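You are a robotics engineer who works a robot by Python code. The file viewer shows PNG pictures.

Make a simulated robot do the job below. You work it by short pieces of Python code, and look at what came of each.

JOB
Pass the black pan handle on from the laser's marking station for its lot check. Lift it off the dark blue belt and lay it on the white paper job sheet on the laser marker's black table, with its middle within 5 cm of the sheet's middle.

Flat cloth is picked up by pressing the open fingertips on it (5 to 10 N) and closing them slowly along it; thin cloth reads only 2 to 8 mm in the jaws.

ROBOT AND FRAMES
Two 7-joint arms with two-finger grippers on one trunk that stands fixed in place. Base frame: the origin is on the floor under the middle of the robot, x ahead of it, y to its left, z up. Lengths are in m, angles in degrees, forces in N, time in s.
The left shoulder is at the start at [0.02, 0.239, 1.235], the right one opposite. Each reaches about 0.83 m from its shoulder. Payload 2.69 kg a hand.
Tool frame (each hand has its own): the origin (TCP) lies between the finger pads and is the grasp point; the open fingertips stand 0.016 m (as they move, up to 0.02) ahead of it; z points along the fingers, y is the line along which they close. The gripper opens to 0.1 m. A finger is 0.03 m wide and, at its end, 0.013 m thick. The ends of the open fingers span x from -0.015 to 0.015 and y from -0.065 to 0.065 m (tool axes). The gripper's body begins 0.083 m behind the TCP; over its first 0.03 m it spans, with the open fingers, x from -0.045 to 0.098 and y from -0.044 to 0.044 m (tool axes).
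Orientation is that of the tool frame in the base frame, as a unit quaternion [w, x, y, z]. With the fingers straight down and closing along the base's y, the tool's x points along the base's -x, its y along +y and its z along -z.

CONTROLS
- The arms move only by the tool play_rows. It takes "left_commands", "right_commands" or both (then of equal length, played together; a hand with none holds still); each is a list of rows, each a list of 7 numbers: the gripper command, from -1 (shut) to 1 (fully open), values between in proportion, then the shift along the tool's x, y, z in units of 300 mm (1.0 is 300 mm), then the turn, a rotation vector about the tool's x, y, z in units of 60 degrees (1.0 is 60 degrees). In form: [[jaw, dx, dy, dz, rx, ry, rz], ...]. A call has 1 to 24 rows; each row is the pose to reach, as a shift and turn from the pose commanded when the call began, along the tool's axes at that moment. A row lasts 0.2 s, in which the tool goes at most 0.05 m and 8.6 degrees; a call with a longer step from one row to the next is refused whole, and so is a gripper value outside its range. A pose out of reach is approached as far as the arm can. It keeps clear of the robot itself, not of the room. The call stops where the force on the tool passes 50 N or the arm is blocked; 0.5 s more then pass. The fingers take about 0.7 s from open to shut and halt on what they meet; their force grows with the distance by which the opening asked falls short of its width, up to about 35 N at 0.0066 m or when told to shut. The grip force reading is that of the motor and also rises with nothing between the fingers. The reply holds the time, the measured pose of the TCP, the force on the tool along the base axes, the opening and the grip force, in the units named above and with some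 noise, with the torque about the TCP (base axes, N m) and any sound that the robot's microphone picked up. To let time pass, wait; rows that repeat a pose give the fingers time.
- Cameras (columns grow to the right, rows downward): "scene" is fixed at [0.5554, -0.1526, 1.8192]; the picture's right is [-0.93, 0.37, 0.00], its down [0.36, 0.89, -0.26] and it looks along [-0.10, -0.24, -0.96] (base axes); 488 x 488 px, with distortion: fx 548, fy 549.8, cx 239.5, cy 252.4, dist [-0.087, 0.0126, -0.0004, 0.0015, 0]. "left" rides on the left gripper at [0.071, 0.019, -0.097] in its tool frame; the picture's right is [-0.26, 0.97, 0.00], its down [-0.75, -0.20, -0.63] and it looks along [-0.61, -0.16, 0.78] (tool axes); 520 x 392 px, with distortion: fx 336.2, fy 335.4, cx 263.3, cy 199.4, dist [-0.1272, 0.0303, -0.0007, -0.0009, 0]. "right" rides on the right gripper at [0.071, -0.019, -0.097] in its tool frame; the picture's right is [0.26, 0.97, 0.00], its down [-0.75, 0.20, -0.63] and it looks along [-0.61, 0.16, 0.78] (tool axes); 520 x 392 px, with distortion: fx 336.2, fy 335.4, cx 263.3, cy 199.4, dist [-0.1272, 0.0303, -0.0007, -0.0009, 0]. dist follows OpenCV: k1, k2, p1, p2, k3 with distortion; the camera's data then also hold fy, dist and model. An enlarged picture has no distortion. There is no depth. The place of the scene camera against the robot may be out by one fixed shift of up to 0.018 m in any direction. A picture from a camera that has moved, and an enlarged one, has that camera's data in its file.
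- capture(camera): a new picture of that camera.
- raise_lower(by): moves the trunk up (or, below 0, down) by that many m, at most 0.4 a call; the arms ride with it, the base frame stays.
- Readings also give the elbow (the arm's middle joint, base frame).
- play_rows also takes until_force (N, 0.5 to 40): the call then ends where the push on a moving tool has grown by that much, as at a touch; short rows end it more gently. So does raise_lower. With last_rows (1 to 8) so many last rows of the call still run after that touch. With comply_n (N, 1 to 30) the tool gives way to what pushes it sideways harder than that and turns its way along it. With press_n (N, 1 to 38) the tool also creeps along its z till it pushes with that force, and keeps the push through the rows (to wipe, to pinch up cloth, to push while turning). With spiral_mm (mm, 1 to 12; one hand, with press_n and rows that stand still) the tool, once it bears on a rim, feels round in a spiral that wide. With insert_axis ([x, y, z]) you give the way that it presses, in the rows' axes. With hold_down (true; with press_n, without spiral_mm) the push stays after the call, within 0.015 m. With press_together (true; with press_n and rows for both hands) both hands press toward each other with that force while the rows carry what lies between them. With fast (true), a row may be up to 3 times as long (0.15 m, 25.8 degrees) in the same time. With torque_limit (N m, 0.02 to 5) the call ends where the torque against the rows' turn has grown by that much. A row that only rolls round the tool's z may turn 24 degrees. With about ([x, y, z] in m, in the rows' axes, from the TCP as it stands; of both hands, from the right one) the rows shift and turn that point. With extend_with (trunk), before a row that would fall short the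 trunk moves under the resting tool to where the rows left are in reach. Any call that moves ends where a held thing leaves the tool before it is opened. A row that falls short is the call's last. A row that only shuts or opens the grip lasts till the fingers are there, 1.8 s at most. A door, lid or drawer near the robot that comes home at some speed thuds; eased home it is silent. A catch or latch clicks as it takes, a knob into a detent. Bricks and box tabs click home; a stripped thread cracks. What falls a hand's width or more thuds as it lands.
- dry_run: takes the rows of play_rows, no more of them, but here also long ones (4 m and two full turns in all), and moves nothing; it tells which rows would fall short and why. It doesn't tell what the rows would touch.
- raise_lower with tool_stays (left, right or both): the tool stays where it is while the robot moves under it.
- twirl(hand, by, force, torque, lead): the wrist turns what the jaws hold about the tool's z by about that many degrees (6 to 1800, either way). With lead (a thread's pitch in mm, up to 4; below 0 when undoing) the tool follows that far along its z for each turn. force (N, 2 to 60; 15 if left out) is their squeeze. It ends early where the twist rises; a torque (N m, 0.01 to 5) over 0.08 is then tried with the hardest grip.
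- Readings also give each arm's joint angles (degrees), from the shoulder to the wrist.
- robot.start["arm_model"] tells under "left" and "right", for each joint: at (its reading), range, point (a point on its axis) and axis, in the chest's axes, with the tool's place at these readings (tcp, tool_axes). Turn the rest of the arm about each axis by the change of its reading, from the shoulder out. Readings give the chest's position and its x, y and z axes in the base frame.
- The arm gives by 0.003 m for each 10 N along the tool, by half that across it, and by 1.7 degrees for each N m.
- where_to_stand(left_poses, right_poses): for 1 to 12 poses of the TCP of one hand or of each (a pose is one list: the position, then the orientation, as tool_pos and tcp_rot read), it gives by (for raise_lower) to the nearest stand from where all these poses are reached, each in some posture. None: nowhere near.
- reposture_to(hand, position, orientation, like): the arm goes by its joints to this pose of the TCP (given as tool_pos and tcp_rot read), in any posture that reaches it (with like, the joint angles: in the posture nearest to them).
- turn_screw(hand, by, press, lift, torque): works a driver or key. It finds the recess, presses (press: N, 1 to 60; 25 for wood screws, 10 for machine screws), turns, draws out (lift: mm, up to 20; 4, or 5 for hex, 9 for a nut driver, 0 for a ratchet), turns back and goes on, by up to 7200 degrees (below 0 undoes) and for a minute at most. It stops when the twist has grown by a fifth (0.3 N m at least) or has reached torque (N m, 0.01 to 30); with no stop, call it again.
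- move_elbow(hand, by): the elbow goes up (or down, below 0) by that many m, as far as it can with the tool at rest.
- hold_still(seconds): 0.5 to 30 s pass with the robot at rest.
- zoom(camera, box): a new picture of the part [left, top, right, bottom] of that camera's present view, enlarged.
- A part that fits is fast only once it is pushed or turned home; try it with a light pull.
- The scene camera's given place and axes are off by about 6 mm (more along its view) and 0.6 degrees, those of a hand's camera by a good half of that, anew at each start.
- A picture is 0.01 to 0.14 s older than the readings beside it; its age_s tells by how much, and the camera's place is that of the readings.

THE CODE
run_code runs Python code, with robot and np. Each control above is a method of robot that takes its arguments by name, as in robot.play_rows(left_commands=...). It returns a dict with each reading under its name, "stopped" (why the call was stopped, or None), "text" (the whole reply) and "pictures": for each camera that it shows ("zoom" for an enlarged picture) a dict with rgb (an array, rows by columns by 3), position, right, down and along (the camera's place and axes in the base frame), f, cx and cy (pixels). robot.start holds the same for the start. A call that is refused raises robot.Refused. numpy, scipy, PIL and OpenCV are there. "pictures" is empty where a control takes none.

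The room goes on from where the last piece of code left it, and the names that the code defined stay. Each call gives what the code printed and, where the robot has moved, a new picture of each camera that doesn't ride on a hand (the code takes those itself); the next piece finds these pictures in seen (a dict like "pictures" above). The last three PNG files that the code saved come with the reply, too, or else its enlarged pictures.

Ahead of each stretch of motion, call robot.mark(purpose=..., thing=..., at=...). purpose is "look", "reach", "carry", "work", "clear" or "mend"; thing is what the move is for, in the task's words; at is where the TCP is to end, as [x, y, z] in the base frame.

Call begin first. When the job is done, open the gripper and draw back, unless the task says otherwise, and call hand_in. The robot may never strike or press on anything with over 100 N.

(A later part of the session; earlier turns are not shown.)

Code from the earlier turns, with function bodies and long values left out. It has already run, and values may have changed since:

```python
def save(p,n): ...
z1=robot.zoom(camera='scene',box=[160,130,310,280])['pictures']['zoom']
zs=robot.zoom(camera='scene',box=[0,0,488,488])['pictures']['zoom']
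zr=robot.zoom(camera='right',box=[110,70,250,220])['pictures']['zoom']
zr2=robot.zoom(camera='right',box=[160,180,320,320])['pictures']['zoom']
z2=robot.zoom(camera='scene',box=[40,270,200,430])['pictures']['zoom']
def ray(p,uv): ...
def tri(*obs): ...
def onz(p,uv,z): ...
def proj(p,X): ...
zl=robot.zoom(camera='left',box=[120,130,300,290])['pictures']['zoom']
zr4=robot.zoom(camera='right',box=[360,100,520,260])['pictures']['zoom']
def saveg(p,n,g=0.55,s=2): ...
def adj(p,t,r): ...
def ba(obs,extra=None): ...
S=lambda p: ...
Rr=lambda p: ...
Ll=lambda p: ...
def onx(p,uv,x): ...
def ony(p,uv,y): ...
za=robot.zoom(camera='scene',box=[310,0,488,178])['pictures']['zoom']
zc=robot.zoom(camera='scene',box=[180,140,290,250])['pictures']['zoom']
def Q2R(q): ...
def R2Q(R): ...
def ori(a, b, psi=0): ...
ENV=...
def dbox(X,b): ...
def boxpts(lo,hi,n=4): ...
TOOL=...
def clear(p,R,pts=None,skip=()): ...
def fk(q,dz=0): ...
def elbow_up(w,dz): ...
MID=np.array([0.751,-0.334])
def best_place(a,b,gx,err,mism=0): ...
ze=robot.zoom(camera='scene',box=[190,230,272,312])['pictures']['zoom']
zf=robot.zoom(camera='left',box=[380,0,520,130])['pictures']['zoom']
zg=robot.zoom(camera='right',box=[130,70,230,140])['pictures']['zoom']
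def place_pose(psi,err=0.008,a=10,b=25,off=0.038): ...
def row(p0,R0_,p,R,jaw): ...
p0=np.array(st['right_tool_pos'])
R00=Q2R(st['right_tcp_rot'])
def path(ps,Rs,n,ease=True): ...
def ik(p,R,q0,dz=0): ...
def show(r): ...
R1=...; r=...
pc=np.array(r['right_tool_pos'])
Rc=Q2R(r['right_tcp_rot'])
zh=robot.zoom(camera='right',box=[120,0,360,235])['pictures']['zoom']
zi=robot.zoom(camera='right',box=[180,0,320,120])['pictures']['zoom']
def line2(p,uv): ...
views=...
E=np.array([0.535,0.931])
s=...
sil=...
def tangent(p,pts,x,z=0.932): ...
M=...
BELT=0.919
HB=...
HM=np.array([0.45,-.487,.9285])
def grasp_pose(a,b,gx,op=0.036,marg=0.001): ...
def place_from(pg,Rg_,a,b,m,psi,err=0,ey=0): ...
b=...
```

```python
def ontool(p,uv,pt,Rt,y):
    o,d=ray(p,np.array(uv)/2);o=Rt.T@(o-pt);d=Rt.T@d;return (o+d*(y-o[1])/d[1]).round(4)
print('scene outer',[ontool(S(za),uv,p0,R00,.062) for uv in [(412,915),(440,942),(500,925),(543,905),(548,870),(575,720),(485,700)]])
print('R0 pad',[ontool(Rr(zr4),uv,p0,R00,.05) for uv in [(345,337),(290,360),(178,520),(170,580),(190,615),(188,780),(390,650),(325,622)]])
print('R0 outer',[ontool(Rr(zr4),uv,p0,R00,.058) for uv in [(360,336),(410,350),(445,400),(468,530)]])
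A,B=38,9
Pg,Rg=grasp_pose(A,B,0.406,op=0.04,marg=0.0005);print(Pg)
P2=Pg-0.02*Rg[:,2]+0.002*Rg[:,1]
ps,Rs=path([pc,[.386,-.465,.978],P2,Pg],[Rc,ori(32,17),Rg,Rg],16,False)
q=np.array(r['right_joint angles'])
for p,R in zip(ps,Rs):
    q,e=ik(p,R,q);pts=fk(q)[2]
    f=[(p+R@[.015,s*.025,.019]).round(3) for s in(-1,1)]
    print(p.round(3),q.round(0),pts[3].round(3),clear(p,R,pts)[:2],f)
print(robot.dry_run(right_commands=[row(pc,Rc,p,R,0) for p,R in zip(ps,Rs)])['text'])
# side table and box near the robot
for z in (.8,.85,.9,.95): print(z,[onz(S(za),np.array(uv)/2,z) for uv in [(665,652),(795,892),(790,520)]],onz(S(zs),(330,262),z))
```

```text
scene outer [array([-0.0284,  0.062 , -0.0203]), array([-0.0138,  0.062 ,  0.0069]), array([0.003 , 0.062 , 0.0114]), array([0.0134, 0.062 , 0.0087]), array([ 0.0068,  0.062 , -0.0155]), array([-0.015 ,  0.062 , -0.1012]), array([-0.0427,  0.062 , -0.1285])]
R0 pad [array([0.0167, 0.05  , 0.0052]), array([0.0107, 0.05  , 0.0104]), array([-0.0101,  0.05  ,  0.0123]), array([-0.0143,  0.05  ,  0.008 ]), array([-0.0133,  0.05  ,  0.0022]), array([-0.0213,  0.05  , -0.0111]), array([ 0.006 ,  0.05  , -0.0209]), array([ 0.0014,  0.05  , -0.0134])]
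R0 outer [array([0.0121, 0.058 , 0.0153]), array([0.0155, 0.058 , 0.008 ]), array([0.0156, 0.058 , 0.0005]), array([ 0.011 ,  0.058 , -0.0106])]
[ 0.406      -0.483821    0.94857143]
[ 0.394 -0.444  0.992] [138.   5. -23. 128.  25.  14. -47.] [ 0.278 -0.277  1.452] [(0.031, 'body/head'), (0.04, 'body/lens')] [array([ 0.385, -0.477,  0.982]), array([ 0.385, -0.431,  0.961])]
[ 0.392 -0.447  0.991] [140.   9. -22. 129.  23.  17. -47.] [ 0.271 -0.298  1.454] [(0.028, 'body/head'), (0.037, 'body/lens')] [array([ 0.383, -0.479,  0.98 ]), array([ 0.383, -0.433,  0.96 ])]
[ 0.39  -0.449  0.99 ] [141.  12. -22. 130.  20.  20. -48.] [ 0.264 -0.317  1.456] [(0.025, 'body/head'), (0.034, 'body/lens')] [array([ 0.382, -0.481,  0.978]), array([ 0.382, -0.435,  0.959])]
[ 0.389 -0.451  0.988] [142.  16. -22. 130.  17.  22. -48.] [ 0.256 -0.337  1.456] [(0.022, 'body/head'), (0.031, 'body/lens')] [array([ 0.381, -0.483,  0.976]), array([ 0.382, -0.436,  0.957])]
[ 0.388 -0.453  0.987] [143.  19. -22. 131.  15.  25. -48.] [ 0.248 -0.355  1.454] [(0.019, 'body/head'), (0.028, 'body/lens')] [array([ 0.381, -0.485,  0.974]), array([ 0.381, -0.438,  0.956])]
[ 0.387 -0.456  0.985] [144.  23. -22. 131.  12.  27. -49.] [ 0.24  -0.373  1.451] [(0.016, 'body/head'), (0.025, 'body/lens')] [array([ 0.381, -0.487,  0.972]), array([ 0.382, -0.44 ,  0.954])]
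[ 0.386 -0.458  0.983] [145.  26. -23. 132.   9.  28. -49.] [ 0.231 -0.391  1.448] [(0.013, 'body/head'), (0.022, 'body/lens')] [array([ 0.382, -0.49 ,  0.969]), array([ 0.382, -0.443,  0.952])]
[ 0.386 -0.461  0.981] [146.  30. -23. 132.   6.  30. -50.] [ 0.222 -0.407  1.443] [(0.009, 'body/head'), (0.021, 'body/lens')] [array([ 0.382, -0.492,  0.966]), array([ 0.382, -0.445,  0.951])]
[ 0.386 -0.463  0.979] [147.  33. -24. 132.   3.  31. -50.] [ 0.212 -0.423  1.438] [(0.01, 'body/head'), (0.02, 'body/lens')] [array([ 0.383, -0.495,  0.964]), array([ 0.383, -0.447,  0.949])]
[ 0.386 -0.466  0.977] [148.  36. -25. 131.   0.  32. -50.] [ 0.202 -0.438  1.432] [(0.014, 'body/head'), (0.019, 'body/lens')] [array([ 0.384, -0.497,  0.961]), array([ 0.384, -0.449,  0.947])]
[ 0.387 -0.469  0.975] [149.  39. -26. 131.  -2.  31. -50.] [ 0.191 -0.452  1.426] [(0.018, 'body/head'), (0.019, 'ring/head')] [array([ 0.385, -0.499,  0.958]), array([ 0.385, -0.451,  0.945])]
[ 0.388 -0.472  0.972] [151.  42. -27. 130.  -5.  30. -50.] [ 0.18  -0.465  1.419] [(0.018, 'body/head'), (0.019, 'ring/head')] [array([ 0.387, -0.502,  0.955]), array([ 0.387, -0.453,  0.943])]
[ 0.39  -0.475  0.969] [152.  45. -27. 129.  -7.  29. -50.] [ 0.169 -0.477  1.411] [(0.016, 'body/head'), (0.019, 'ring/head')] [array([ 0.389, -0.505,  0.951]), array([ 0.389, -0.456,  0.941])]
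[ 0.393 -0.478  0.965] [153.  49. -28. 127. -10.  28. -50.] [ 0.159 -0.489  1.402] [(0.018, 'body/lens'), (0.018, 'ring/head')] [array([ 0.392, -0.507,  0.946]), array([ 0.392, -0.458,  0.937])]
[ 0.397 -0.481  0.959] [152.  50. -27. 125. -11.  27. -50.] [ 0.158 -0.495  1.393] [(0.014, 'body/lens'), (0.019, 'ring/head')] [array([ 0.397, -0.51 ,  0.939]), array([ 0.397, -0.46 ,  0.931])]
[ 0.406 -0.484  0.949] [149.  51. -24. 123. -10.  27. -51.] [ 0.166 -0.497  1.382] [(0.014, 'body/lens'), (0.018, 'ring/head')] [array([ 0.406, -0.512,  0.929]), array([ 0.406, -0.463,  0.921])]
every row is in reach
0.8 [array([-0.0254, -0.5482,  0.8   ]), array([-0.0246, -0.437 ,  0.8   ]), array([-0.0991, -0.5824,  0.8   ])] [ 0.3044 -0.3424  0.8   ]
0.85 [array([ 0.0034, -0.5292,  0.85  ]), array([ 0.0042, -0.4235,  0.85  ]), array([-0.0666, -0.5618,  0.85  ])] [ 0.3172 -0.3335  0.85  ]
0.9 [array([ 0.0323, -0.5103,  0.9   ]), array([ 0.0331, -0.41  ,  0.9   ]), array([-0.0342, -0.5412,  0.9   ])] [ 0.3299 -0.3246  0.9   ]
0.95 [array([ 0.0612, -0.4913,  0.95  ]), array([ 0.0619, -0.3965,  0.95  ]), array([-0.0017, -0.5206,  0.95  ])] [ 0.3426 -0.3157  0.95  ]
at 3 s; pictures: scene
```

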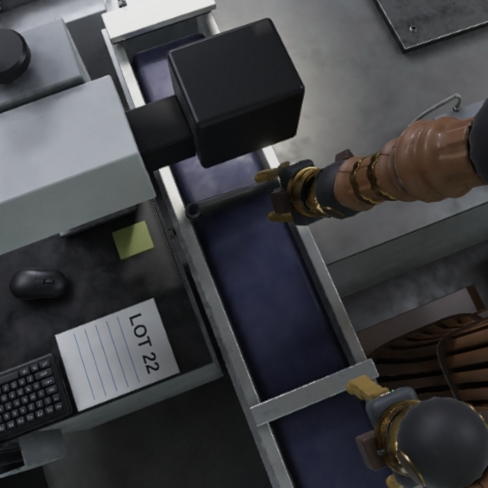

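```python
P2=Pg-0.010*Rg[:,2]
ps,Rs=path([pc,[.385,-.455,.986],[.388,-.473,.972],P2],[Rc,ori(31,23),ori(38,15),Rg],8)
for p,R in zip(ps,Rs): print(p.round(3),clear(p,R)[:2],[(p+R@[.015,s*.025,.019]).round(3) for s in(-1,1)])
rows=[row(pc,Rc,p,R,j) for p,R,j in zip(ps,Rs,[0,0,0,0,0,-.12,-.12,-.12])]
ok=min(c[0] for p,R in zip(ps,Rs) for c in clear(p,R,skip=('lens',)))>0.014
d=robot.dry_run(right_commands=rows)['text'];print(d,ok)
if ok and 'every row' in d:
    robot.mark(purpose='reach',thing='black pan handle',at=list(map(float,Pg)))
    r=robot.play_rows(right_commands=rows);show(r)
    R2=robot.capture(camera='right')['pictures']['right'];saveg(R2,'r2.png')
    s2=robot.zoom(camera='scene',box=[180,90,380,290])['pictures']['zoom'];saveg(s2,'s2.png')
```

```text
[ 0.393 -0.443  0.992] [(0.033, 'body/head'), (0.042, 'body/lens')] [array([ 0.384, -0.475,  0.983]), array([ 0.384, -0.43 ,  0.961])]
[ 0.389 -0.445  0.991] [(0.03, 'body/head'), (0.04, 'body/lens')] [array([ 0.382, -0.478,  0.981]), array([ 0.382, -0.432,  0.96 ])]
[ 0.386 -0.449  0.989] [(0.026, 'body/head'), (0.036, 'body/lens')] [array([ 0.381, -0.482,  0.978]), array([ 0.381, -0.436,  0.957])]
[ 0.385 -0.455  0.986] [(0.021, 'body/head'), (0.033, 'body/lens')] [array([ 0.382, -0.487,  0.974]), array([ 0.382, -0.441,  0.954])]
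[ 0.386 -0.462  0.981] [(0.016, 'body/head'), (0.025, 'body/lens')] [array([ 0.384, -0.494,  0.967]), array([ 0.384, -0.447,  0.95 ])]
[ 0.388 -0.471  0.974] [(0.024, 'body/head'), (0.024, 'body/lens')] [array([ 0.387, -0.502,  0.957]), array([ 0.387, -0.454,  0.944])]
[ 0.393 -0.478  0.965] [(0.021, 'body/head'), (0.022, 'body/lens')] [array([ 0.393, -0.508,  0.946]), array([ 0.393, -0.459,  0.936])]
[ 0.4   -0.483  0.956] [(0.014, 'body/lens'), (0.019, 'ring/head')] [array([ 0.4  , -0.511,  0.936]), array([ 0.4  , -0.462,  0.929])]
every row is in reach True
None {'time_s': 5.2, 'left_tool_pos': [0.4253, -0.0703, 1.1601], 'right_tool_pos': [0.3991, -0.4816, 0.956], 'right_tcp_rot': [0.323, -0.024, 0.943, -0.075], 'right_contact_force': [-0.4, 0.1, 0.0], 'right_ft_torque': [0.03, -0.01, -0.02], 'right_opening': 0.0439, 'right_grasp_force': 0.0, 'right_joint angles': [151.1, 49.9, -26.6, 125.2, -10.8, 27.4, -49.5], 'right_elbow': [0.1407, -0.4949, 1.3957], "right joints allow a turn about the tool's z of": [280.0, -330.0], 'chest position': [0.0221, -0.0008, 1.2344]}
at 5 s; pictures: scene, r2.png, s2.png
```

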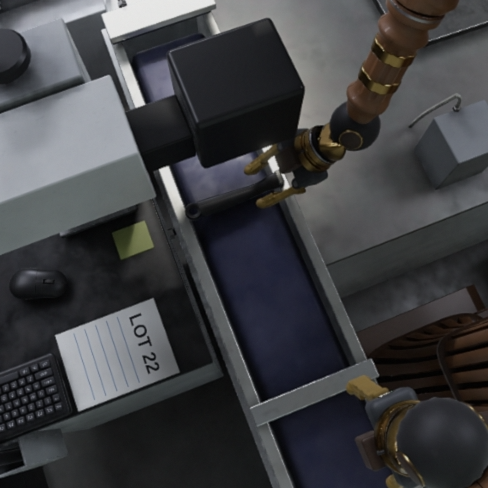

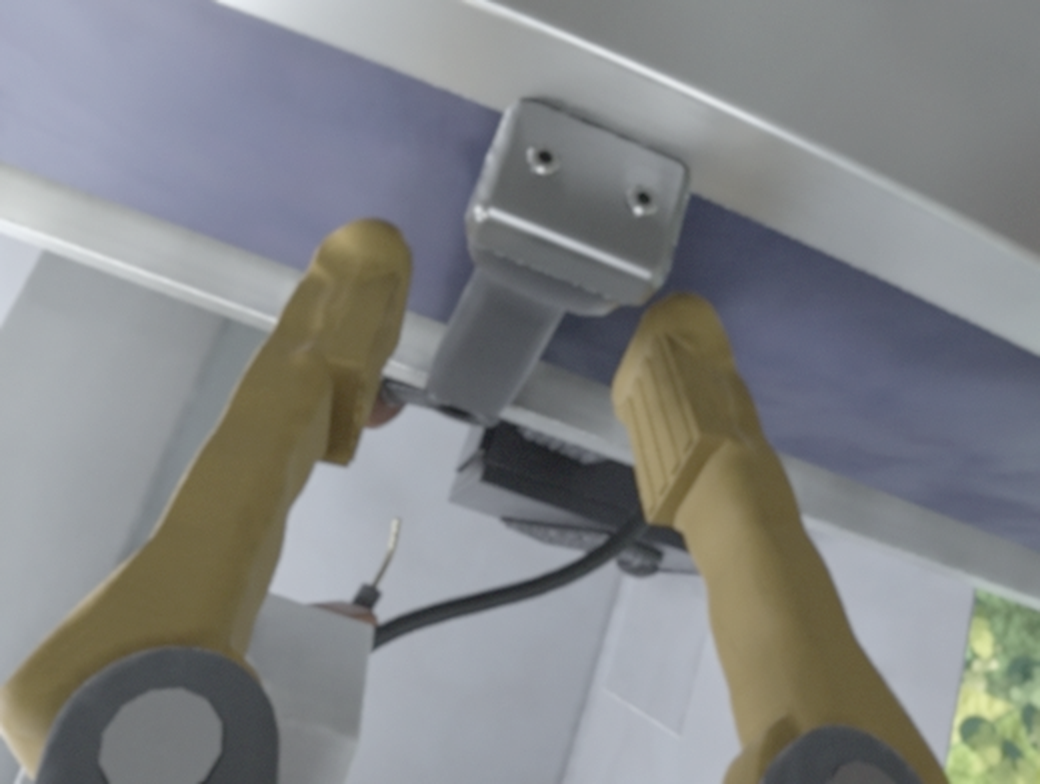

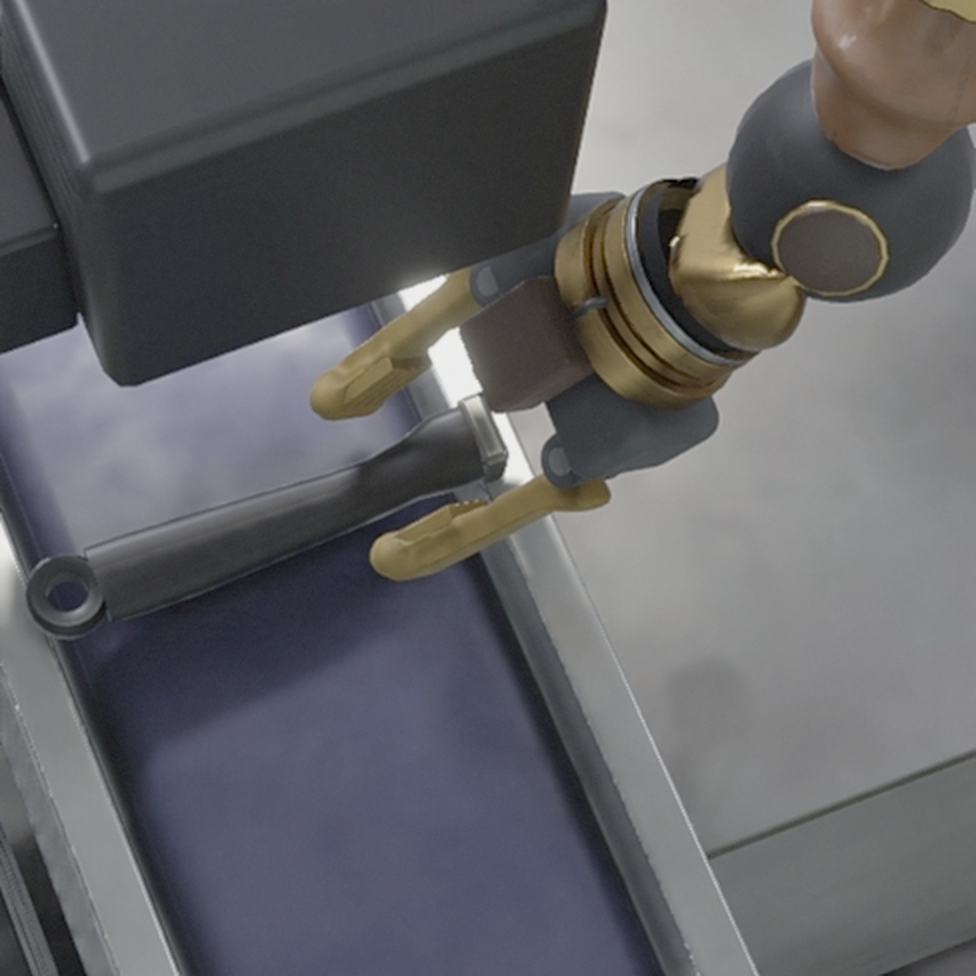

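```python
pc=np.array(r['right_tool_pos']);Rc=Q2R(r['right_tcp_rot'])
for F in (Rr,lambda p:p):
    a=tri((F(R2),(322,99)),(F(zi),(325,14)));print('screw+',a)
    print('screw-',onx(F(R2),(272,78.5),a[0][0]))
    print('rail in',onx(F(R2),(400,123),.371),onx(F(R2),(200,36),.371),'far rail',onx(F(R2),(50,123),.535))
    print('ring',tri((F(R2),(229,206)),(F(R1),(205,215))),onx(F(R2),(229,206),.525))
    print('shaft',onx(F(R2),(257,150),.43),onx(F(R2),(245,175),.47))
print(tri((Rr(R2),(322,99)),(Rr(zg),(270.5,118))),tri((Rr(R2),(272,78.5)),(Rr(zg),(207,102.5))))
views2=views+[(Rr(R2),(100,197),(100,246))]
M=[];b=[]
for p,be,re in views2:
    n,d=line2(p,be);n2,d2=line2(p,re);corr=n2@E-d2;M.append([n[0],n[1],1]);b.append(d+corr);print(np.degrees(np.arctan2(n[1],n[0])).round(1),round(corr,4),round(d+corr-n@E,4))
s=np.linalg.lstsq(np.array(M),np.array(b),rcond=None)[0];print(s,'top',s[1]+s[2])
```

```text
screw+ (array([ 0.3599, -0.4786,  0.9403]), [0.0001, 0.0001])
screw- [ 0.3599 -0.4932  0.9403]
rail in [ 0.371  -0.4486  0.929 ] [ 0.371  -0.5181  0.9279] far rail [ 0.535  -0.6369  0.9268]
ring (array([ 0.5253, -0.4864,  0.9412]), [0.0004, 0.0004]) [ 0.525  -0.4867  0.9415]
shaft [ 0.43   -0.4865  0.9319] [ 0.47   -0.4859  0.9326]
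screw+ (array([ 0.3596, -0.4803,  0.9398]), [0.0003, 0.0003])
screw- [ 0.3596 -0.4946  0.9397]
rail in [ 0.371  -0.4503  0.928 ] [ 0.371  -0.5194  0.9272] far rail [ 0.535  -0.6382  0.9262]
ring (array([ 0.5253, -0.488 ,  0.9402]), [0.0002, 0.0002]) [ 0.525  -0.4881  0.9404]
shaft [ 0.43   -0.4879  0.9309] [ 0.47   -0.4874  0.9315]
(array([ 0.359 , -0.4801,  0.9416]), [0.0015, 0.0015]) (array([ 0.3597, -0.4944,  0.9409]), [0.0012, 0.0012])
26.7 -0.001 -0.0177
38.2 0.0008 -0.0211
53.8 -0.0009 -0.0231
-2.4 -0.002 -0.0104
71.3 0.004 -0.0175
[0.51259349 0.90702884 0.01143023] top 0.9184590646681142
at 5 s; pictures: none, as the robot has not moved
```

```python
Pg=np.array([.408,-.4842,.943])
robot.mark(purpose='reach',thing='black pan handle',at=list(map(float,Pg)))
rows=[row(pc,Rc,pc+(Pg-pc)*t,Rg,-.12) for t in (.3,.6,.85,1)]
r=robot.play_rows(right_commands=rows,until_force=3);show(r)
pc=np.array(r['right_tool_pos']);Rc=Q2R(r['right_tcp_rot'])
if pc[2]<0.951:
    up=0.001 if r['right_contact_force'][2]>1.5 else 0
    r=robot.play_rows(right_commands=[row(pc,Rc,pc+[0,0,up],Rc,j) for j in (-.45,-1,-1)]);show(r)
R3=robot.capture(camera='right')['pictures']['right'];saveg(R3,'r3.png')
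s3=robot.zoom(camera='scene',box=[180,90,380,290])['pictures']['zoom'];saveg(s3,'s3.png')
```

```text
None {'time_s': 6.4, 'left_tool_pos': [0.4252, -0.0704, 1.1602], 'right_tool_pos': [0.4085, -0.483, 0.943], 'right_tcp_rot': [0.326, -0.028, 0.942, -0.073], 'right_contact_force': [-0.3, -0.7, 0.2], 'right_ft_torque': [0.02, -0.02, -0.01], 'right_opening': 0.0439, 'right_grasp_force': 0.1, 'right_joint angles': [146.9, 51.7, -23.3, 122.5, -11.3, 27.8, -49.7], 'right_elbow': [0.1461, -0.4984, 1.3796], "right joints allow a turn about the tool's z of": [290.0, -320.0], 'chest position': [0.022, -0.0009, 1.2344]}
None {'time_s': 7.5, 'left_tool_pos': [0.4251, -0.0703, 1.1602], 'right_tool_pos': [0.4062, -0.4825, 0.9424], 'right_tcp_rot': [0.326, -0.026, 0.942, -0.071], 'right_contact_force': [0.3, -0.5, 2.0], 'right_mean force': [-0.03, -0.29, 0.8], 'right_ft_torque': [-0.05, 0.01, -0.02], 'right_opening': 0.0214, 'right_grasp_force': 34.4, 'right_joint angles': [147.0, 51.8, -23.2, 122.5, -11.3, 27.5, -49.7], 'right_elbow': [0.1476, -0.4987, 1.3802], "right joints allow a turn about the tool's z of": [290.0, -320.0], 'chest position': [0.0219, -0.0007, 1.2344]}
at 8 s; pictures: scene, r3.png, s3.png
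```

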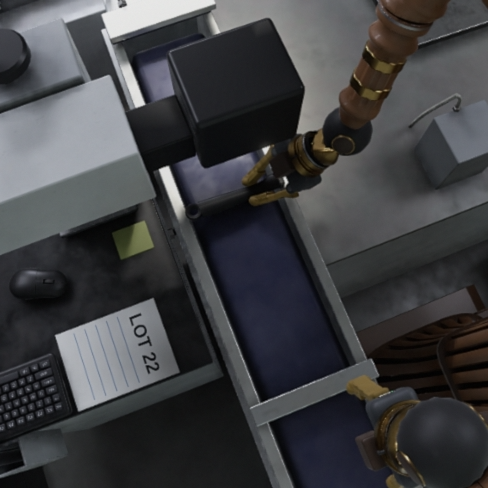

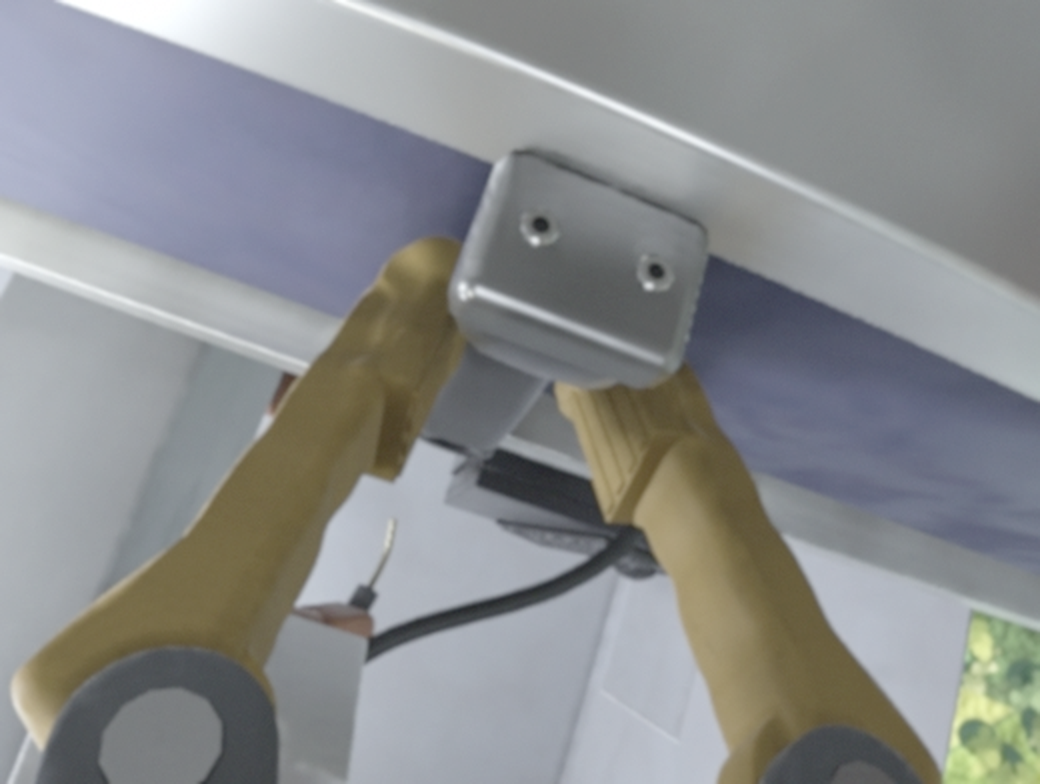

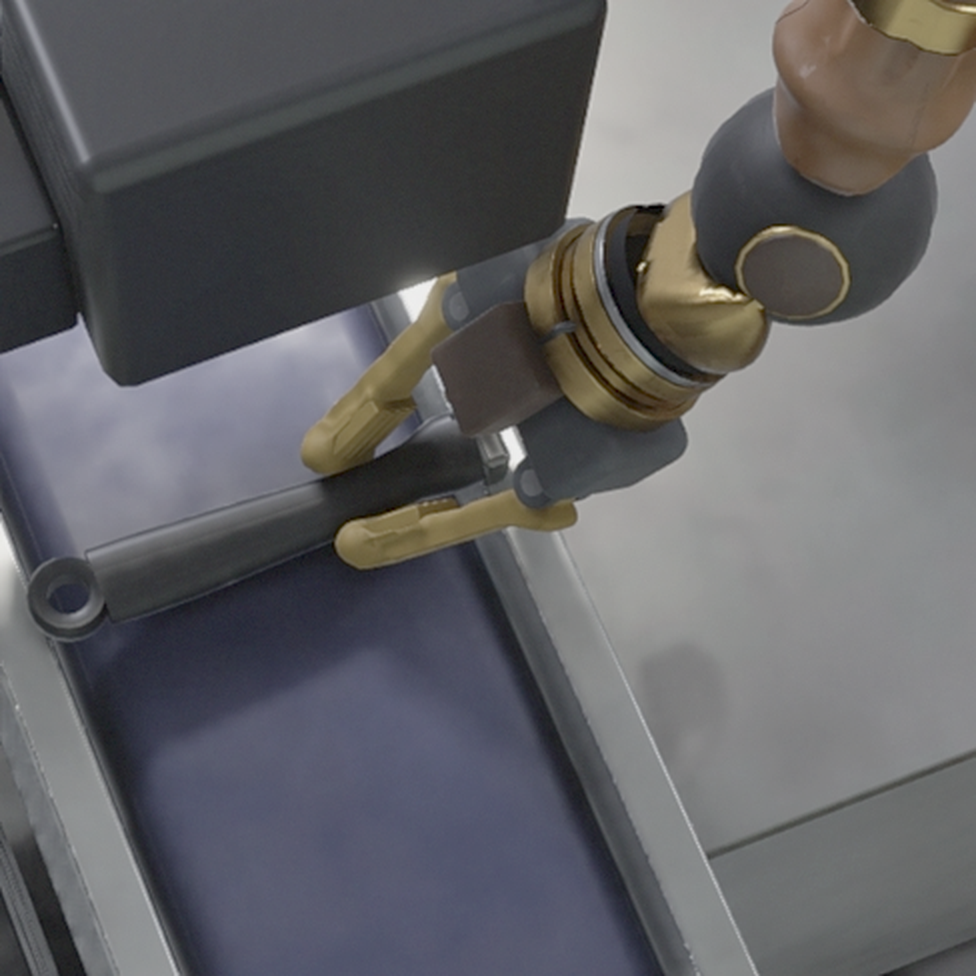

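```python
pg=np.array(r['right_tool_pos']);Rgr=Q2R(r['right_tcp_rot']);qg=np.array(r['right_joint angles'])
TOOL['heel']=np.array([[x,y,-.07,0] for x in(-.012,.012) for y in(-.06,.06)])
HB=np.array([[.361,0,.930],[.385,0,.923],[.40,0,.921],[.42,0,.9187],[.45,0,.918],[.47,0,.919],[.5,0,.925],[.512,0,.928],[.539,0,.936]])+[0,-.4865,0]
ENV['lefthand']=([.32,-.137,1.14],[.475,0,1.41])
def plan(m,psi,err,ey,drop=0.145,n=16):
    pp,Rp=place_from(pg,Rgr,38,9,m,psi,err,ey);top=pp+[0,0,drop]
    ym=-0.335 if psi>0 else -0.37
    ps,Rs=path([pg,pg+[-.003,.006,.014],[.408,-.42,.985],[.50,ym-.015,.995],[.63,ym+.005,.99],top],[Rgr,Rgr,ori(38,9,0),ori(38,9,psi*.2),ori(38-m*.5,9,psi*.6),Rp],n)
    q=qg.copy();worst=(1,);emax=0
    for i,(p,R) in enumerate(zip(ps,Rs)):
        q,e=ik(p,R,q);emax=max(e,emax);pts=fk(q)[2];c=clear(p,R,pts,skip=('lens',))[0]
        if i>3 and c[0]<worst[0]: worst=c+(i,)
    w2=[]
    for dz in np.linspace(0,drop,8):
        w2+= [c for c in clear(top-[0,0,dz],Rp,pts-[0,0,dz],skip=('lefthand',))[:3]]
    D={}
    for v,k in sorted(w2): D.setdefault(k,v)
    return ps,Rs,pp,q,emax,worst,list(D.items())[:3]
for m,psi in [(0,45),(4,45),(4,52),(8,45),(8,52),(0,-50),(4,-50),(4,-58),(8,-52)]:
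    for err in (0,.01):
        ey=0.008 if psi>0 else -0.005
        ps,Rs,pp,q,e,w,w2=plan(m,psi,err,ey);print(m,psi,err,pp.round(3),q.round(0),round(e,1),w,w2)
```

```text
0 45 0 [ 0.717 -0.354  0.81 ] [ 93.  28.  37.  34.  -3. -40. -79.] 0.0 (0.013, 'fore/housing', 15) [('fore/conv', 0.013), ('fore/housing', 0.013), ('ring/housing', 0.013)]
0 45 0.01 [ 0.707 -0.354  0.81 ] [ 96.  31.  36.  41.  -5. -36. -79.] 0.0 (0.013, 'fore/housing', 15) [('fore/conv', 0.012), ('fore/housing', 0.013), ('ring/housing', 0.013)]
4 45 0 [ 0.717 -0.352  0.813] [ 94.  25.  30.  32.  -2. -42. -75.] 0.0 (0.023, 'fore/housing', 15) [('fore/housing', 0.023), ('ring/housing', 0.023), ('fore/conv', 0.026)]
4 45 0.01 [ 0.707 -0.352  0.813] [ 97.  28.  30.  40.  -3. -38. -75.] 0.0 (0.023, 'fore/housing', 15) [('cam/flange', 0.02), ('fore/housing', 0.023), ('ring/housing', 0.023)]
4 52 0 [ 0.721 -0.356  0.813] [ 85.  21.  37.  11.  -2. -57. -83.] 4.5 (0.008, 'fore/housing', 15) [('fore/housing', 0.008), ('ring/housing', 0.008), ('fore/conv', 0.019)]
4 52 0.01 [ 0.711 -0.356  0.813] [ 90.  25.  35.  24.  -3. -51. -83.] 0.0 (0.008, 'fore/housing', 15) [('fore/housing', 0.008), ('ring/housing', 0.008), ('fore/conv', 0.023)]
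8 45 0 [ 0.718 -0.351  0.817] [ 95.  22.  24.  29.  -1. -46. -72.] 0.0 (0.032, 'cam/housing', 15) [('cam/flange', 0.032), ('cam/housing', 0.032), ('fore/housing', 0.034)]
8 45 0.01 [ 0.708 -0.351  0.817] [ 99.  24.  24.  38.  -2. -41. -71.] 0.0 (0.032, 'cam/housing', 15) [('cam/flange', 0.022), ('cam/housing', 0.032), ('fore/housing', 0.034)]
8 52 0 [ 0.721 -0.355  0.817] [ 86.  19.  31.  11.  -2. -58. -80.] 5.6 (0.019, 'fore/housing', 15) [('fore/housing', 0.019), ('ring/housing', 0.019), ('cam/housing', 0.026)]
8 52 0.01 [ 0.711 -0.355  0.817] [ 91.  22.  30.  22.  -3. -53. -80.] 0.0 (0.019, 'fore/housing', 15) [('fore/housing', 0.019), ('ring/housing', 0.019), ('cam/housing', 0.026)]
0 -50 0 [ 0.726 -0.302  0.81 ] [ 82.  -9. -65.  11.  27. -60.  60.] 11.9 (-0.065, 'fore/lefthand', 11) [('fore/bar', 0.01), ('fore/conv', 0.012), ('fore/flange', 0.026)]
0 -50 0.01 [ 0.716 -0.302  0.81 ] [ 82.  -9. -63.  11.  25. -61.  61.] 3.7 (-0.065, 'fore/lefthand', 11) [('fore/bar', 0.009), ('fore/conv', 0.012), ('cam/flange', 0.017)]
4 -50 0 [ 0.728 -0.303  0.813] [ 83.  -8. -67.  11.  34. -62.  57.] 17.4 (-0.064, 'fore/lefthand', 11) [('fore/bar', 0.022), ('fore/conv', 0.023), ('cam/flange', 0.031)]
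4 -50 0.01 [ 0.718 -0.303  0.813] [ 83.  -8. -67.  11.  33. -63.  57.] 9.2 (-0.064, 'fore/lefthand', 11) [('cam/flange', 0.021), ('fore/bar', 0.021), ('fore/conv', 0.022)]
4 -58 0 [ 0.733 -0.3    0.813] [ 83.  -9. -66.  11.  31. -65.  64.] 34.3 (-0.065, 'fore/lefthand', 10) [('fore/bar', 0.018), ('fore/conv', 0.025), ('fore/flange', 0.039)]
4 -58 0.01 [ 0.723 -0.3    0.813] [ 83.  -9. -64.  11.  30. -66.  65.] 26.2 (-0.065, 'fore/lefthand', 10) [('fore/bar', 0.017), ('fore/conv', 0.024), ('fore/flange', 0.038)]
8 -52 0 [ 0.73  -0.303  0.817] [ 84.  -7. -64.  11.  35. -64.  56.] 27.3 (-0.058, 'fore/lefthand', 11) [('fore/bar', 0.033), ('fore/conv', 0.033), ('cam/flange', 0.04)]
8 -52 0.01 [ 0.72  -0.303  0.817] [ 84.  -8. -65.  11.  35. -65.  56.] 19.1 (-0.059, 'fore/lefthand', 11) [('cam/flange', 0.03), ('fore/bar', 0.033), ('fore/conv', 0.033)]
at 8 s; pictures: none, as the robot has not moved
```

```python
m,psi=7,44
pp,Rp=place_from(pg,Rgr,38,9,m,psi,0.002,0.005);top=pp+[0,0,0.145]
ps,Rs=path([pg,pg+[-.004,.006,.013],[.408,-.42,.98],[.50,-.355,.993],[.63,-.335,.988],top],[Rgr,Rgr,ori(38,9,0),ori(38,9,psi*.2),ori(38-m*.5,9,psi*.6),Rp],60,False)
n=18;t=np.arange(1,n+1)/n;t=0.3*t+0.7*(3*t**2-2*t**3);idx=np.clip(np.round(t*60).astype(int)-1,0,59)
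ps,Rs=ps[idx],Rs[idx]
q=qg.copy();mn=1
for p,R in zip(ps,Rs):
    q,e=ik(p,R,q);pts=fk(q)[2];c=clear(p,R,pts,skip=('lens',));mn=min(mn,c[0][0]);print(p.round(3),pts[3].round(3),c[:2])
rows=[row(pg,Rgr,p,R,-1) for p,R in zip(ps,Rs)]
d=robot.dry_run(right_commands=rows)['text'];print(d,mn)
if mn>0.012 and 'every row' in d:
    robot.mark(purpose='carry',thing='black pan handle',at=list(map(float,pp)))
    r=robot.play_rows(right_commands=rows);show(r)
    R4=robot.capture(camera='right')['pictures']['right'];saveg(R4,'r4.png')
    L4=robot.capture(camera='left')['pictures']['left'];saveg(L4,'l4.png')
    s4=robot.zoom(camera='scene',box=[20,150,300,430])['pictures']['zoom'];saveg(s4,'s4.png')
```

```text
[ 0.404 -0.48   0.949] [ 0.166 -0.497  1.383] [(0.02, 'ring/head'), (0.035, 'body/head')]
[ 0.402 -0.473  0.959] [ 0.167 -0.49   1.394] [(0.019, 'ring/head'), (0.026, 'body/head')]
[ 0.404 -0.454  0.969] [ 0.175 -0.478  1.406] [(0.022, 'ring/head'), (0.025, 'body/head')]
[ 0.406 -0.431  0.977] [ 0.188 -0.463  1.415] [(0.025, 'body/head'), (0.035, 'ring/head')]
[ 0.413 -0.409  0.983] [ 0.2   -0.449  1.422] [(0.04, 'body/head'), (0.051, 'ring/head')]
[ 0.431 -0.39   0.987] [ 0.215 -0.433  1.426] [(0.056, 'body/head'), (0.058, 'heel/head')]
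[ 0.458 -0.372  0.991] [ 0.231 -0.416  1.427] [(0.066, 'cam/conv'), (0.067, 'heel/head')]
[ 0.494 -0.357  0.993] [ 0.249 -0.398  1.424] [(0.065, 'cam/conv'), (0.069, 'fore/head')]
[ 0.52  -0.35   0.993] [ 0.26  -0.391  1.418] [(0.066, 'cam/conv'), (0.068, 'fore/head')]
[ 0.548 -0.344  0.992] [ 0.271 -0.384  1.41 ] [(0.067, 'cam/conv'), (0.069, 'fore/head')]
[ 0.584 -0.338  0.991] [ 0.285 -0.379  1.394] [(0.068, 'cam/conv'), (0.068, 'fore/head')]
[ 0.612 -0.336  0.989] [ 0.296 -0.377  1.378] [(0.065, 'fore/head'), (0.068, 'cam/conv')]
[ 0.639 -0.335  0.987] [ 0.306 -0.378  1.358] [(0.059, 'fore/head'), (0.061, 'cam/housing')]
[ 0.663 -0.338  0.982] [ 0.316 -0.379  1.332] [(0.042, 'cam/housing'), (0.052, 'fore/head')]
[ 0.681 -0.342  0.976] [ 0.324 -0.377  1.307] [(0.037, 'cam/housing'), (0.047, 'fore/head')]
[ 0.698 -0.347  0.969] [ 0.333 -0.37   1.277] [(0.035, 'cam/housing'), (0.042, 'fore/housing')]
[ 0.71  -0.352  0.964] [ 0.34  -0.362  1.251] [(0.033, 'cam/housing'), (0.034, 'fore/housing')]
[ 0.715 -0.354  0.961] [ 0.343 -0.355  1.234] [(0.03, 'fore/housing'), (0.03, 'ring/housing')]
right hand would fall short: row 18 (row 18: the arm is stretched; short by 0.006 m and 1.0 degrees; the last pose is in reach with the trunk moved by -0.05 m; with extend_with the robot looks for a place from which the rows are in reach) 0.019
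at 8 s; pictures: scene
```

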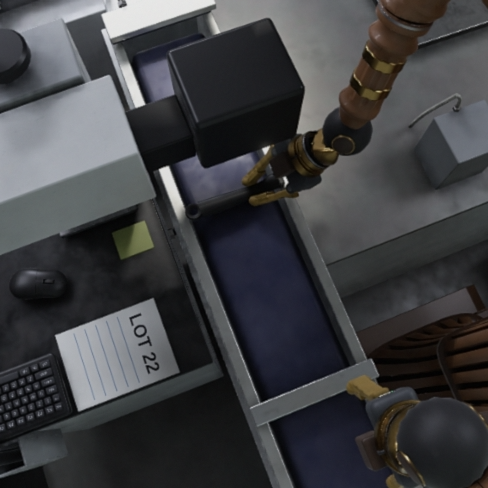

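```python
for m,psi,err in [(7,43,.006),(7,43,.008),(7,43,.01)]:
    pp,Rp=place_from(pg,Rgr,38,9,m,psi,err,0.005);top=pp+[0,0,0.152]
    ps,Rs=path([pg,pg+[-.004,.006,.013],[.408,-.42,.98],[.50,-.355,.993],[.63,-.335,.99],top],[Rgr,Rgr,ori(38,9,0),ori(38,9,psi*.2),ori(38-m*.5,9,psi*.6),Rp],600,False)
    n=17;t=np.arange(1,n+1)/n;t=0.3*t+0.7*(3*t**2-2*t**3);idx=np.clip(np.round(t*600).astype(int)-1,0,599)
    ps,Rs=ps[idx],Rs[idx]
    rows=[row(pg,Rgr,p,R,-1) for p,R in zip(ps,Rs)]
    d=robot.dry_run(right_commands=rows)['text'];print(err,d)
    if 'every row' in d: break
q=qg.copy();mn=1
for p,R in zip(ps,Rs):
    q,e=ik(p,R,q);pts=fk(q)[2];c=clear(p,R,pts,skip=('lens',));mn=min(mn,c[0][0])
print(mn,pp,c[:3],clear(pp,Rp,pts-[0,0,.152])[:4])
if mn>0.012 and 'every row' in d:
    robot.mark(purpose='carry',thing='black pan handle',at=list(map(float,pp)))
    r=robot.play_rows(right_commands=rows);show(r)
    R4=robot.capture(camera='right')['pictures']['right'];saveg(R4,'r4.png')
    L4=robot.capture(camera='left')['pictures']['left'];saveg(L4,'l4.png')
    s4=robot.zoom(camera='scene',box=[20,150,300,430])['pictures']['zoom'];saveg(s4,'s4.png')
```

```text
0.006 every row is in reach
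0.019 [ 0.71076828 -0.35335307  0.81605271] [(0.029, 'cam/housing'), (0.033, 'fore/housing'), (0.033, 'ring/housing')] [(0.022, 'cam/flange'), (0.035, 'fore/conv'), (0.036, 'cam/conv'), (0.037, 'ring/flange')]
None {'time_s': 11.6, 'left_tool_pos': [0.4251, -0.0703, 1.1603], 'right_tool_pos': [0.7129, -0.3553, 0.9693], 'right_tcp_rot': [0.27, -0.375, 0.887, 0.03], 'right_contact_force': [0.2, -0.9, -1.1], 'right_ft_torque': [0.03, 0.0, 0.01], 'right_opening': 0.021, 'right_grasp_force': 35.3, 'right_joint angles': [98.6, 24.1, 24.5, 36.1, -3.2, -42.1, -69.2], 'right_elbow': [0.3194, -0.36, 1.2532], "right joints allow a turn about the tool's z of": [240.0, -100.0], 'chest position': [0.0215, 0.0005, 1.2345]}
at 12 s; pictures: scene, r4.png, l4.png, s4.png
```

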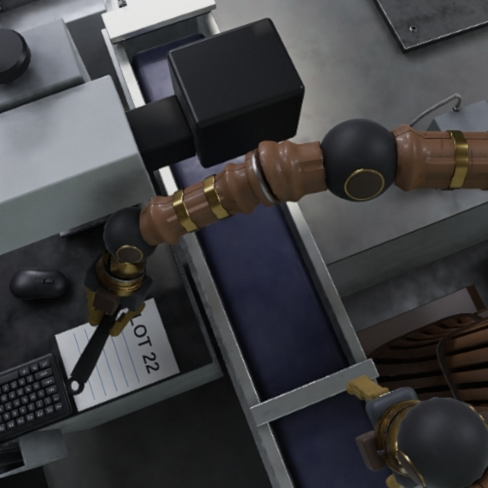

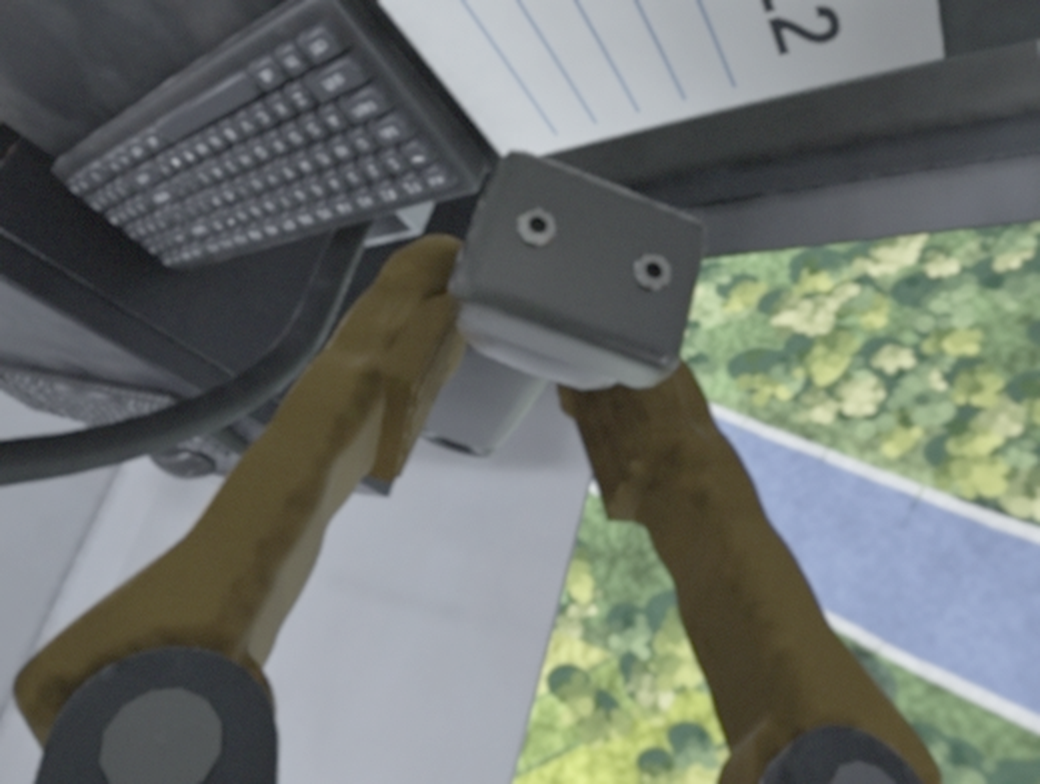

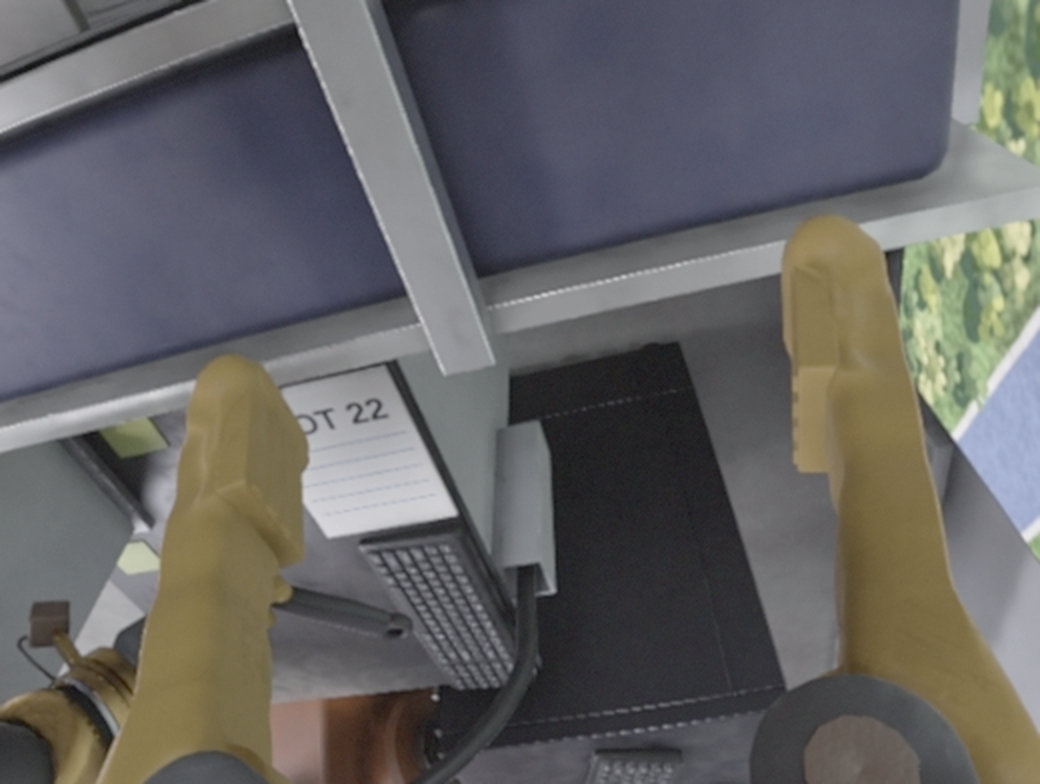

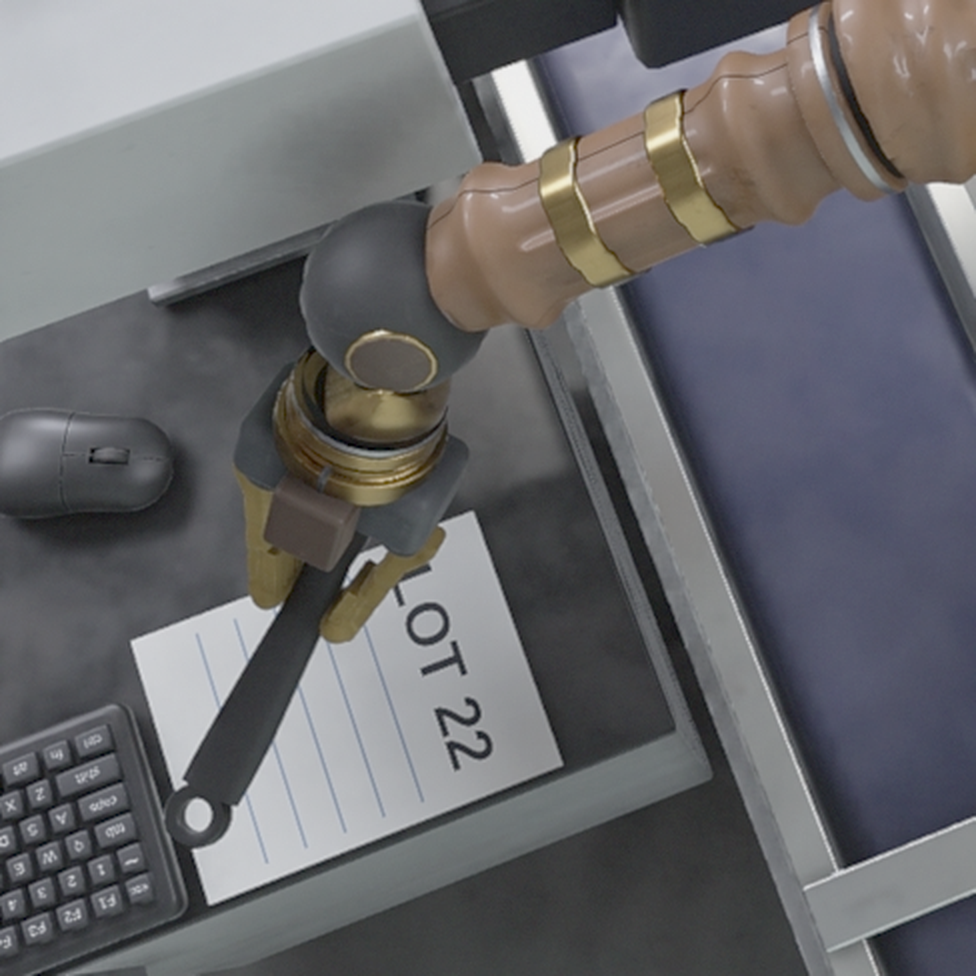

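```python
pc=np.array(r['right_tool_pos']);Rc=Q2R(r['right_tcp_rot']);D=Rc@Rgr.T
print('mid',pc+D@(HM-pg),'low',(pc+(HB-pg)@D.T)[:,2].round(4))
print('ring pred',pc+D@(np.array([.525,-.4865,.941])-pg),tri((S(s4),(98.5,407)),(Ll(L4),(197.5,316))))
print('sheet',tri((Rr(R4),(472.5,29)),(S(z2),(427,305)),(Ll(zl),(223,127))),tri((Rr(R4),(367.5,44)),(Rr(zr2),(348,174)),(S(z2),(305,338))))
cam=TOOL['cam'][:,:3]@Rc.T+pc;print('cam',cam.min(0),cam.max(0))
print('bracket',onz(S(z1),(26,322),.92),onz(S(z1),(33,343),.92),'table edge',onz(S(s4),(337,365),.784),onz(S(s4),(264,170),.784),'column base',onz(S(s4),(78,152),.784),onz(S(s4),(150,128),.784))
print('finger low',[(pc+Rc@[.015,s*.024,.019]).round(4) for s in(-1,1)])
pts=fk(r['right_joint angles'])[2];print(clear(pc-[0,0,.155],Rc,pts-[0,0,.155])[:5])
z=robot.zoom(camera='scene',box=[130,220,260,390])['pictures']['zoom'];saveg(z,'z.png',.5)
```

```text
mid [ 0.74671958 -0.33072735  0.94969589] low [0.963  0.9529 0.9489 0.944  0.9393 0.9376 0.9396 0.941  0.9453]
ring pred [ 0.80269949 -0.27932754  0.95210592] (array([ 0.798 , -0.2823,  0.9554]), [0.0001, 0.0001])
sheet (array([ 0.6501, -0.2576,  0.7843]), [0.0007, 0.0011, 0.0005]) (array([ 0.7276, -0.2671,  0.7852]), [0.0011, 0.0004, 0.0009])
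cam [ 0.59515893 -0.48433242  0.98923011] [ 0.68274765 -0.39884405  1.06254631]
bracket [ 0.5761 -0.4813  0.92  ] [ 0.5766 -0.4688  0.92  ] table edge [ 0.5884 -0.2528  0.784 ] [ 0.588  -0.4914  0.784 ] column base [ 0.7821 -0.5921  0.784 ] [ 0.6951 -0.5892  0.784 ]
finger low [array([ 0.7293, -0.3774,  0.9492]), array([ 0.6966, -0.343 ,  0.942 ])]
[(0.025, 'cam/flange'), (0.035, 'fore/conv'), (0.039, 'cam/conv'), (0.041, 'ring/flange'), (0.046, 'fore/flange')]
at 12 s; pictures: z.png
```

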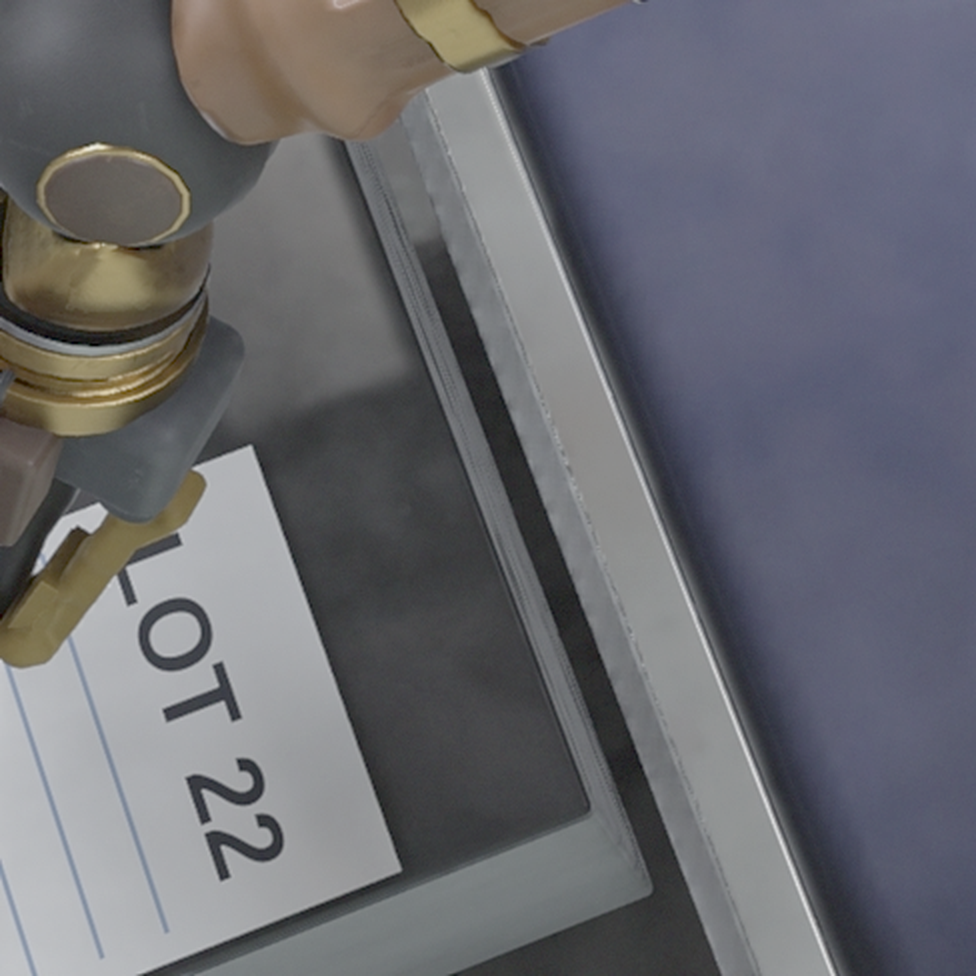

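```python
robot.mark(purpose='carry',thing='black pan handle',at=list(map(float,pc-[0,0,.153])))
r=robot.raise_lower(by=-0.135);show(r)
if r['stopped'] is None and np.linalg.norm(r['right_contact_force'])<4:
    r=robot.raise_lower(by=-(r['right_tool_pos'][2]-0.808),until_force=2.5);show(r)
R5=robot.capture(camera='right')['pictures']['right'];saveg(R5,'r5.png')
L5=robot.capture(camera='left')['pictures']['left'];saveg(L5,'l5.png')
s5=robot.zoom(camera='scene',box=[20,200,250,430])['pictures']['zoom'];saveg(s5,'s5.png')
```

```text
None {'time_s': 13.8, 'left_tool_pos': [0.4257, -0.0698, 1.026], 'right_tool_pos': [0.7138, -0.3548, 0.8336], 'right_tcp_rot': [0.271, -0.375, 0.886, 0.031], 'right_contact_force': [0.3, -0.3, 0.7], 'right_ft_torque': [0.03, 0.01, 0.02], 'right_opening': 0.021, 'right_grasp_force': 34.4, 'right_joint angles': [98.0, 22.8, 21.7, 34.1, 1.1, -43.1, -71.0], 'right_elbow': [0.3236, -0.3517, 1.1139], 'chest position': [0.0203, -0.0012, 1.0999]}
None {'time_s': 16.0, 'left_tool_pos': [0.4246, -0.0716, 1.0014], 'right_tool_pos': [0.7128, -0.3534, 0.8096], 'right_tcp_rot': [0.272, -0.374, 0.886, 0.031], 'right_contact_force': [0.1, -1.2, 0.9], 'right_ft_torque': [0.13, -0.07, 0.0], 'right_opening': 0.021, 'right_grasp_force': 34.8, 'right_joint angles': [97.5, 23.2, 23.2, 33.8, -0.3, -42.9, -70.7], 'right_elbow': [0.3228, -0.3567, 1.0878], 'chest position': [0.0188, -0.001, 1.0757]}
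at 16 s; pictures: scene, r5.png, l5.png, s5.png
```

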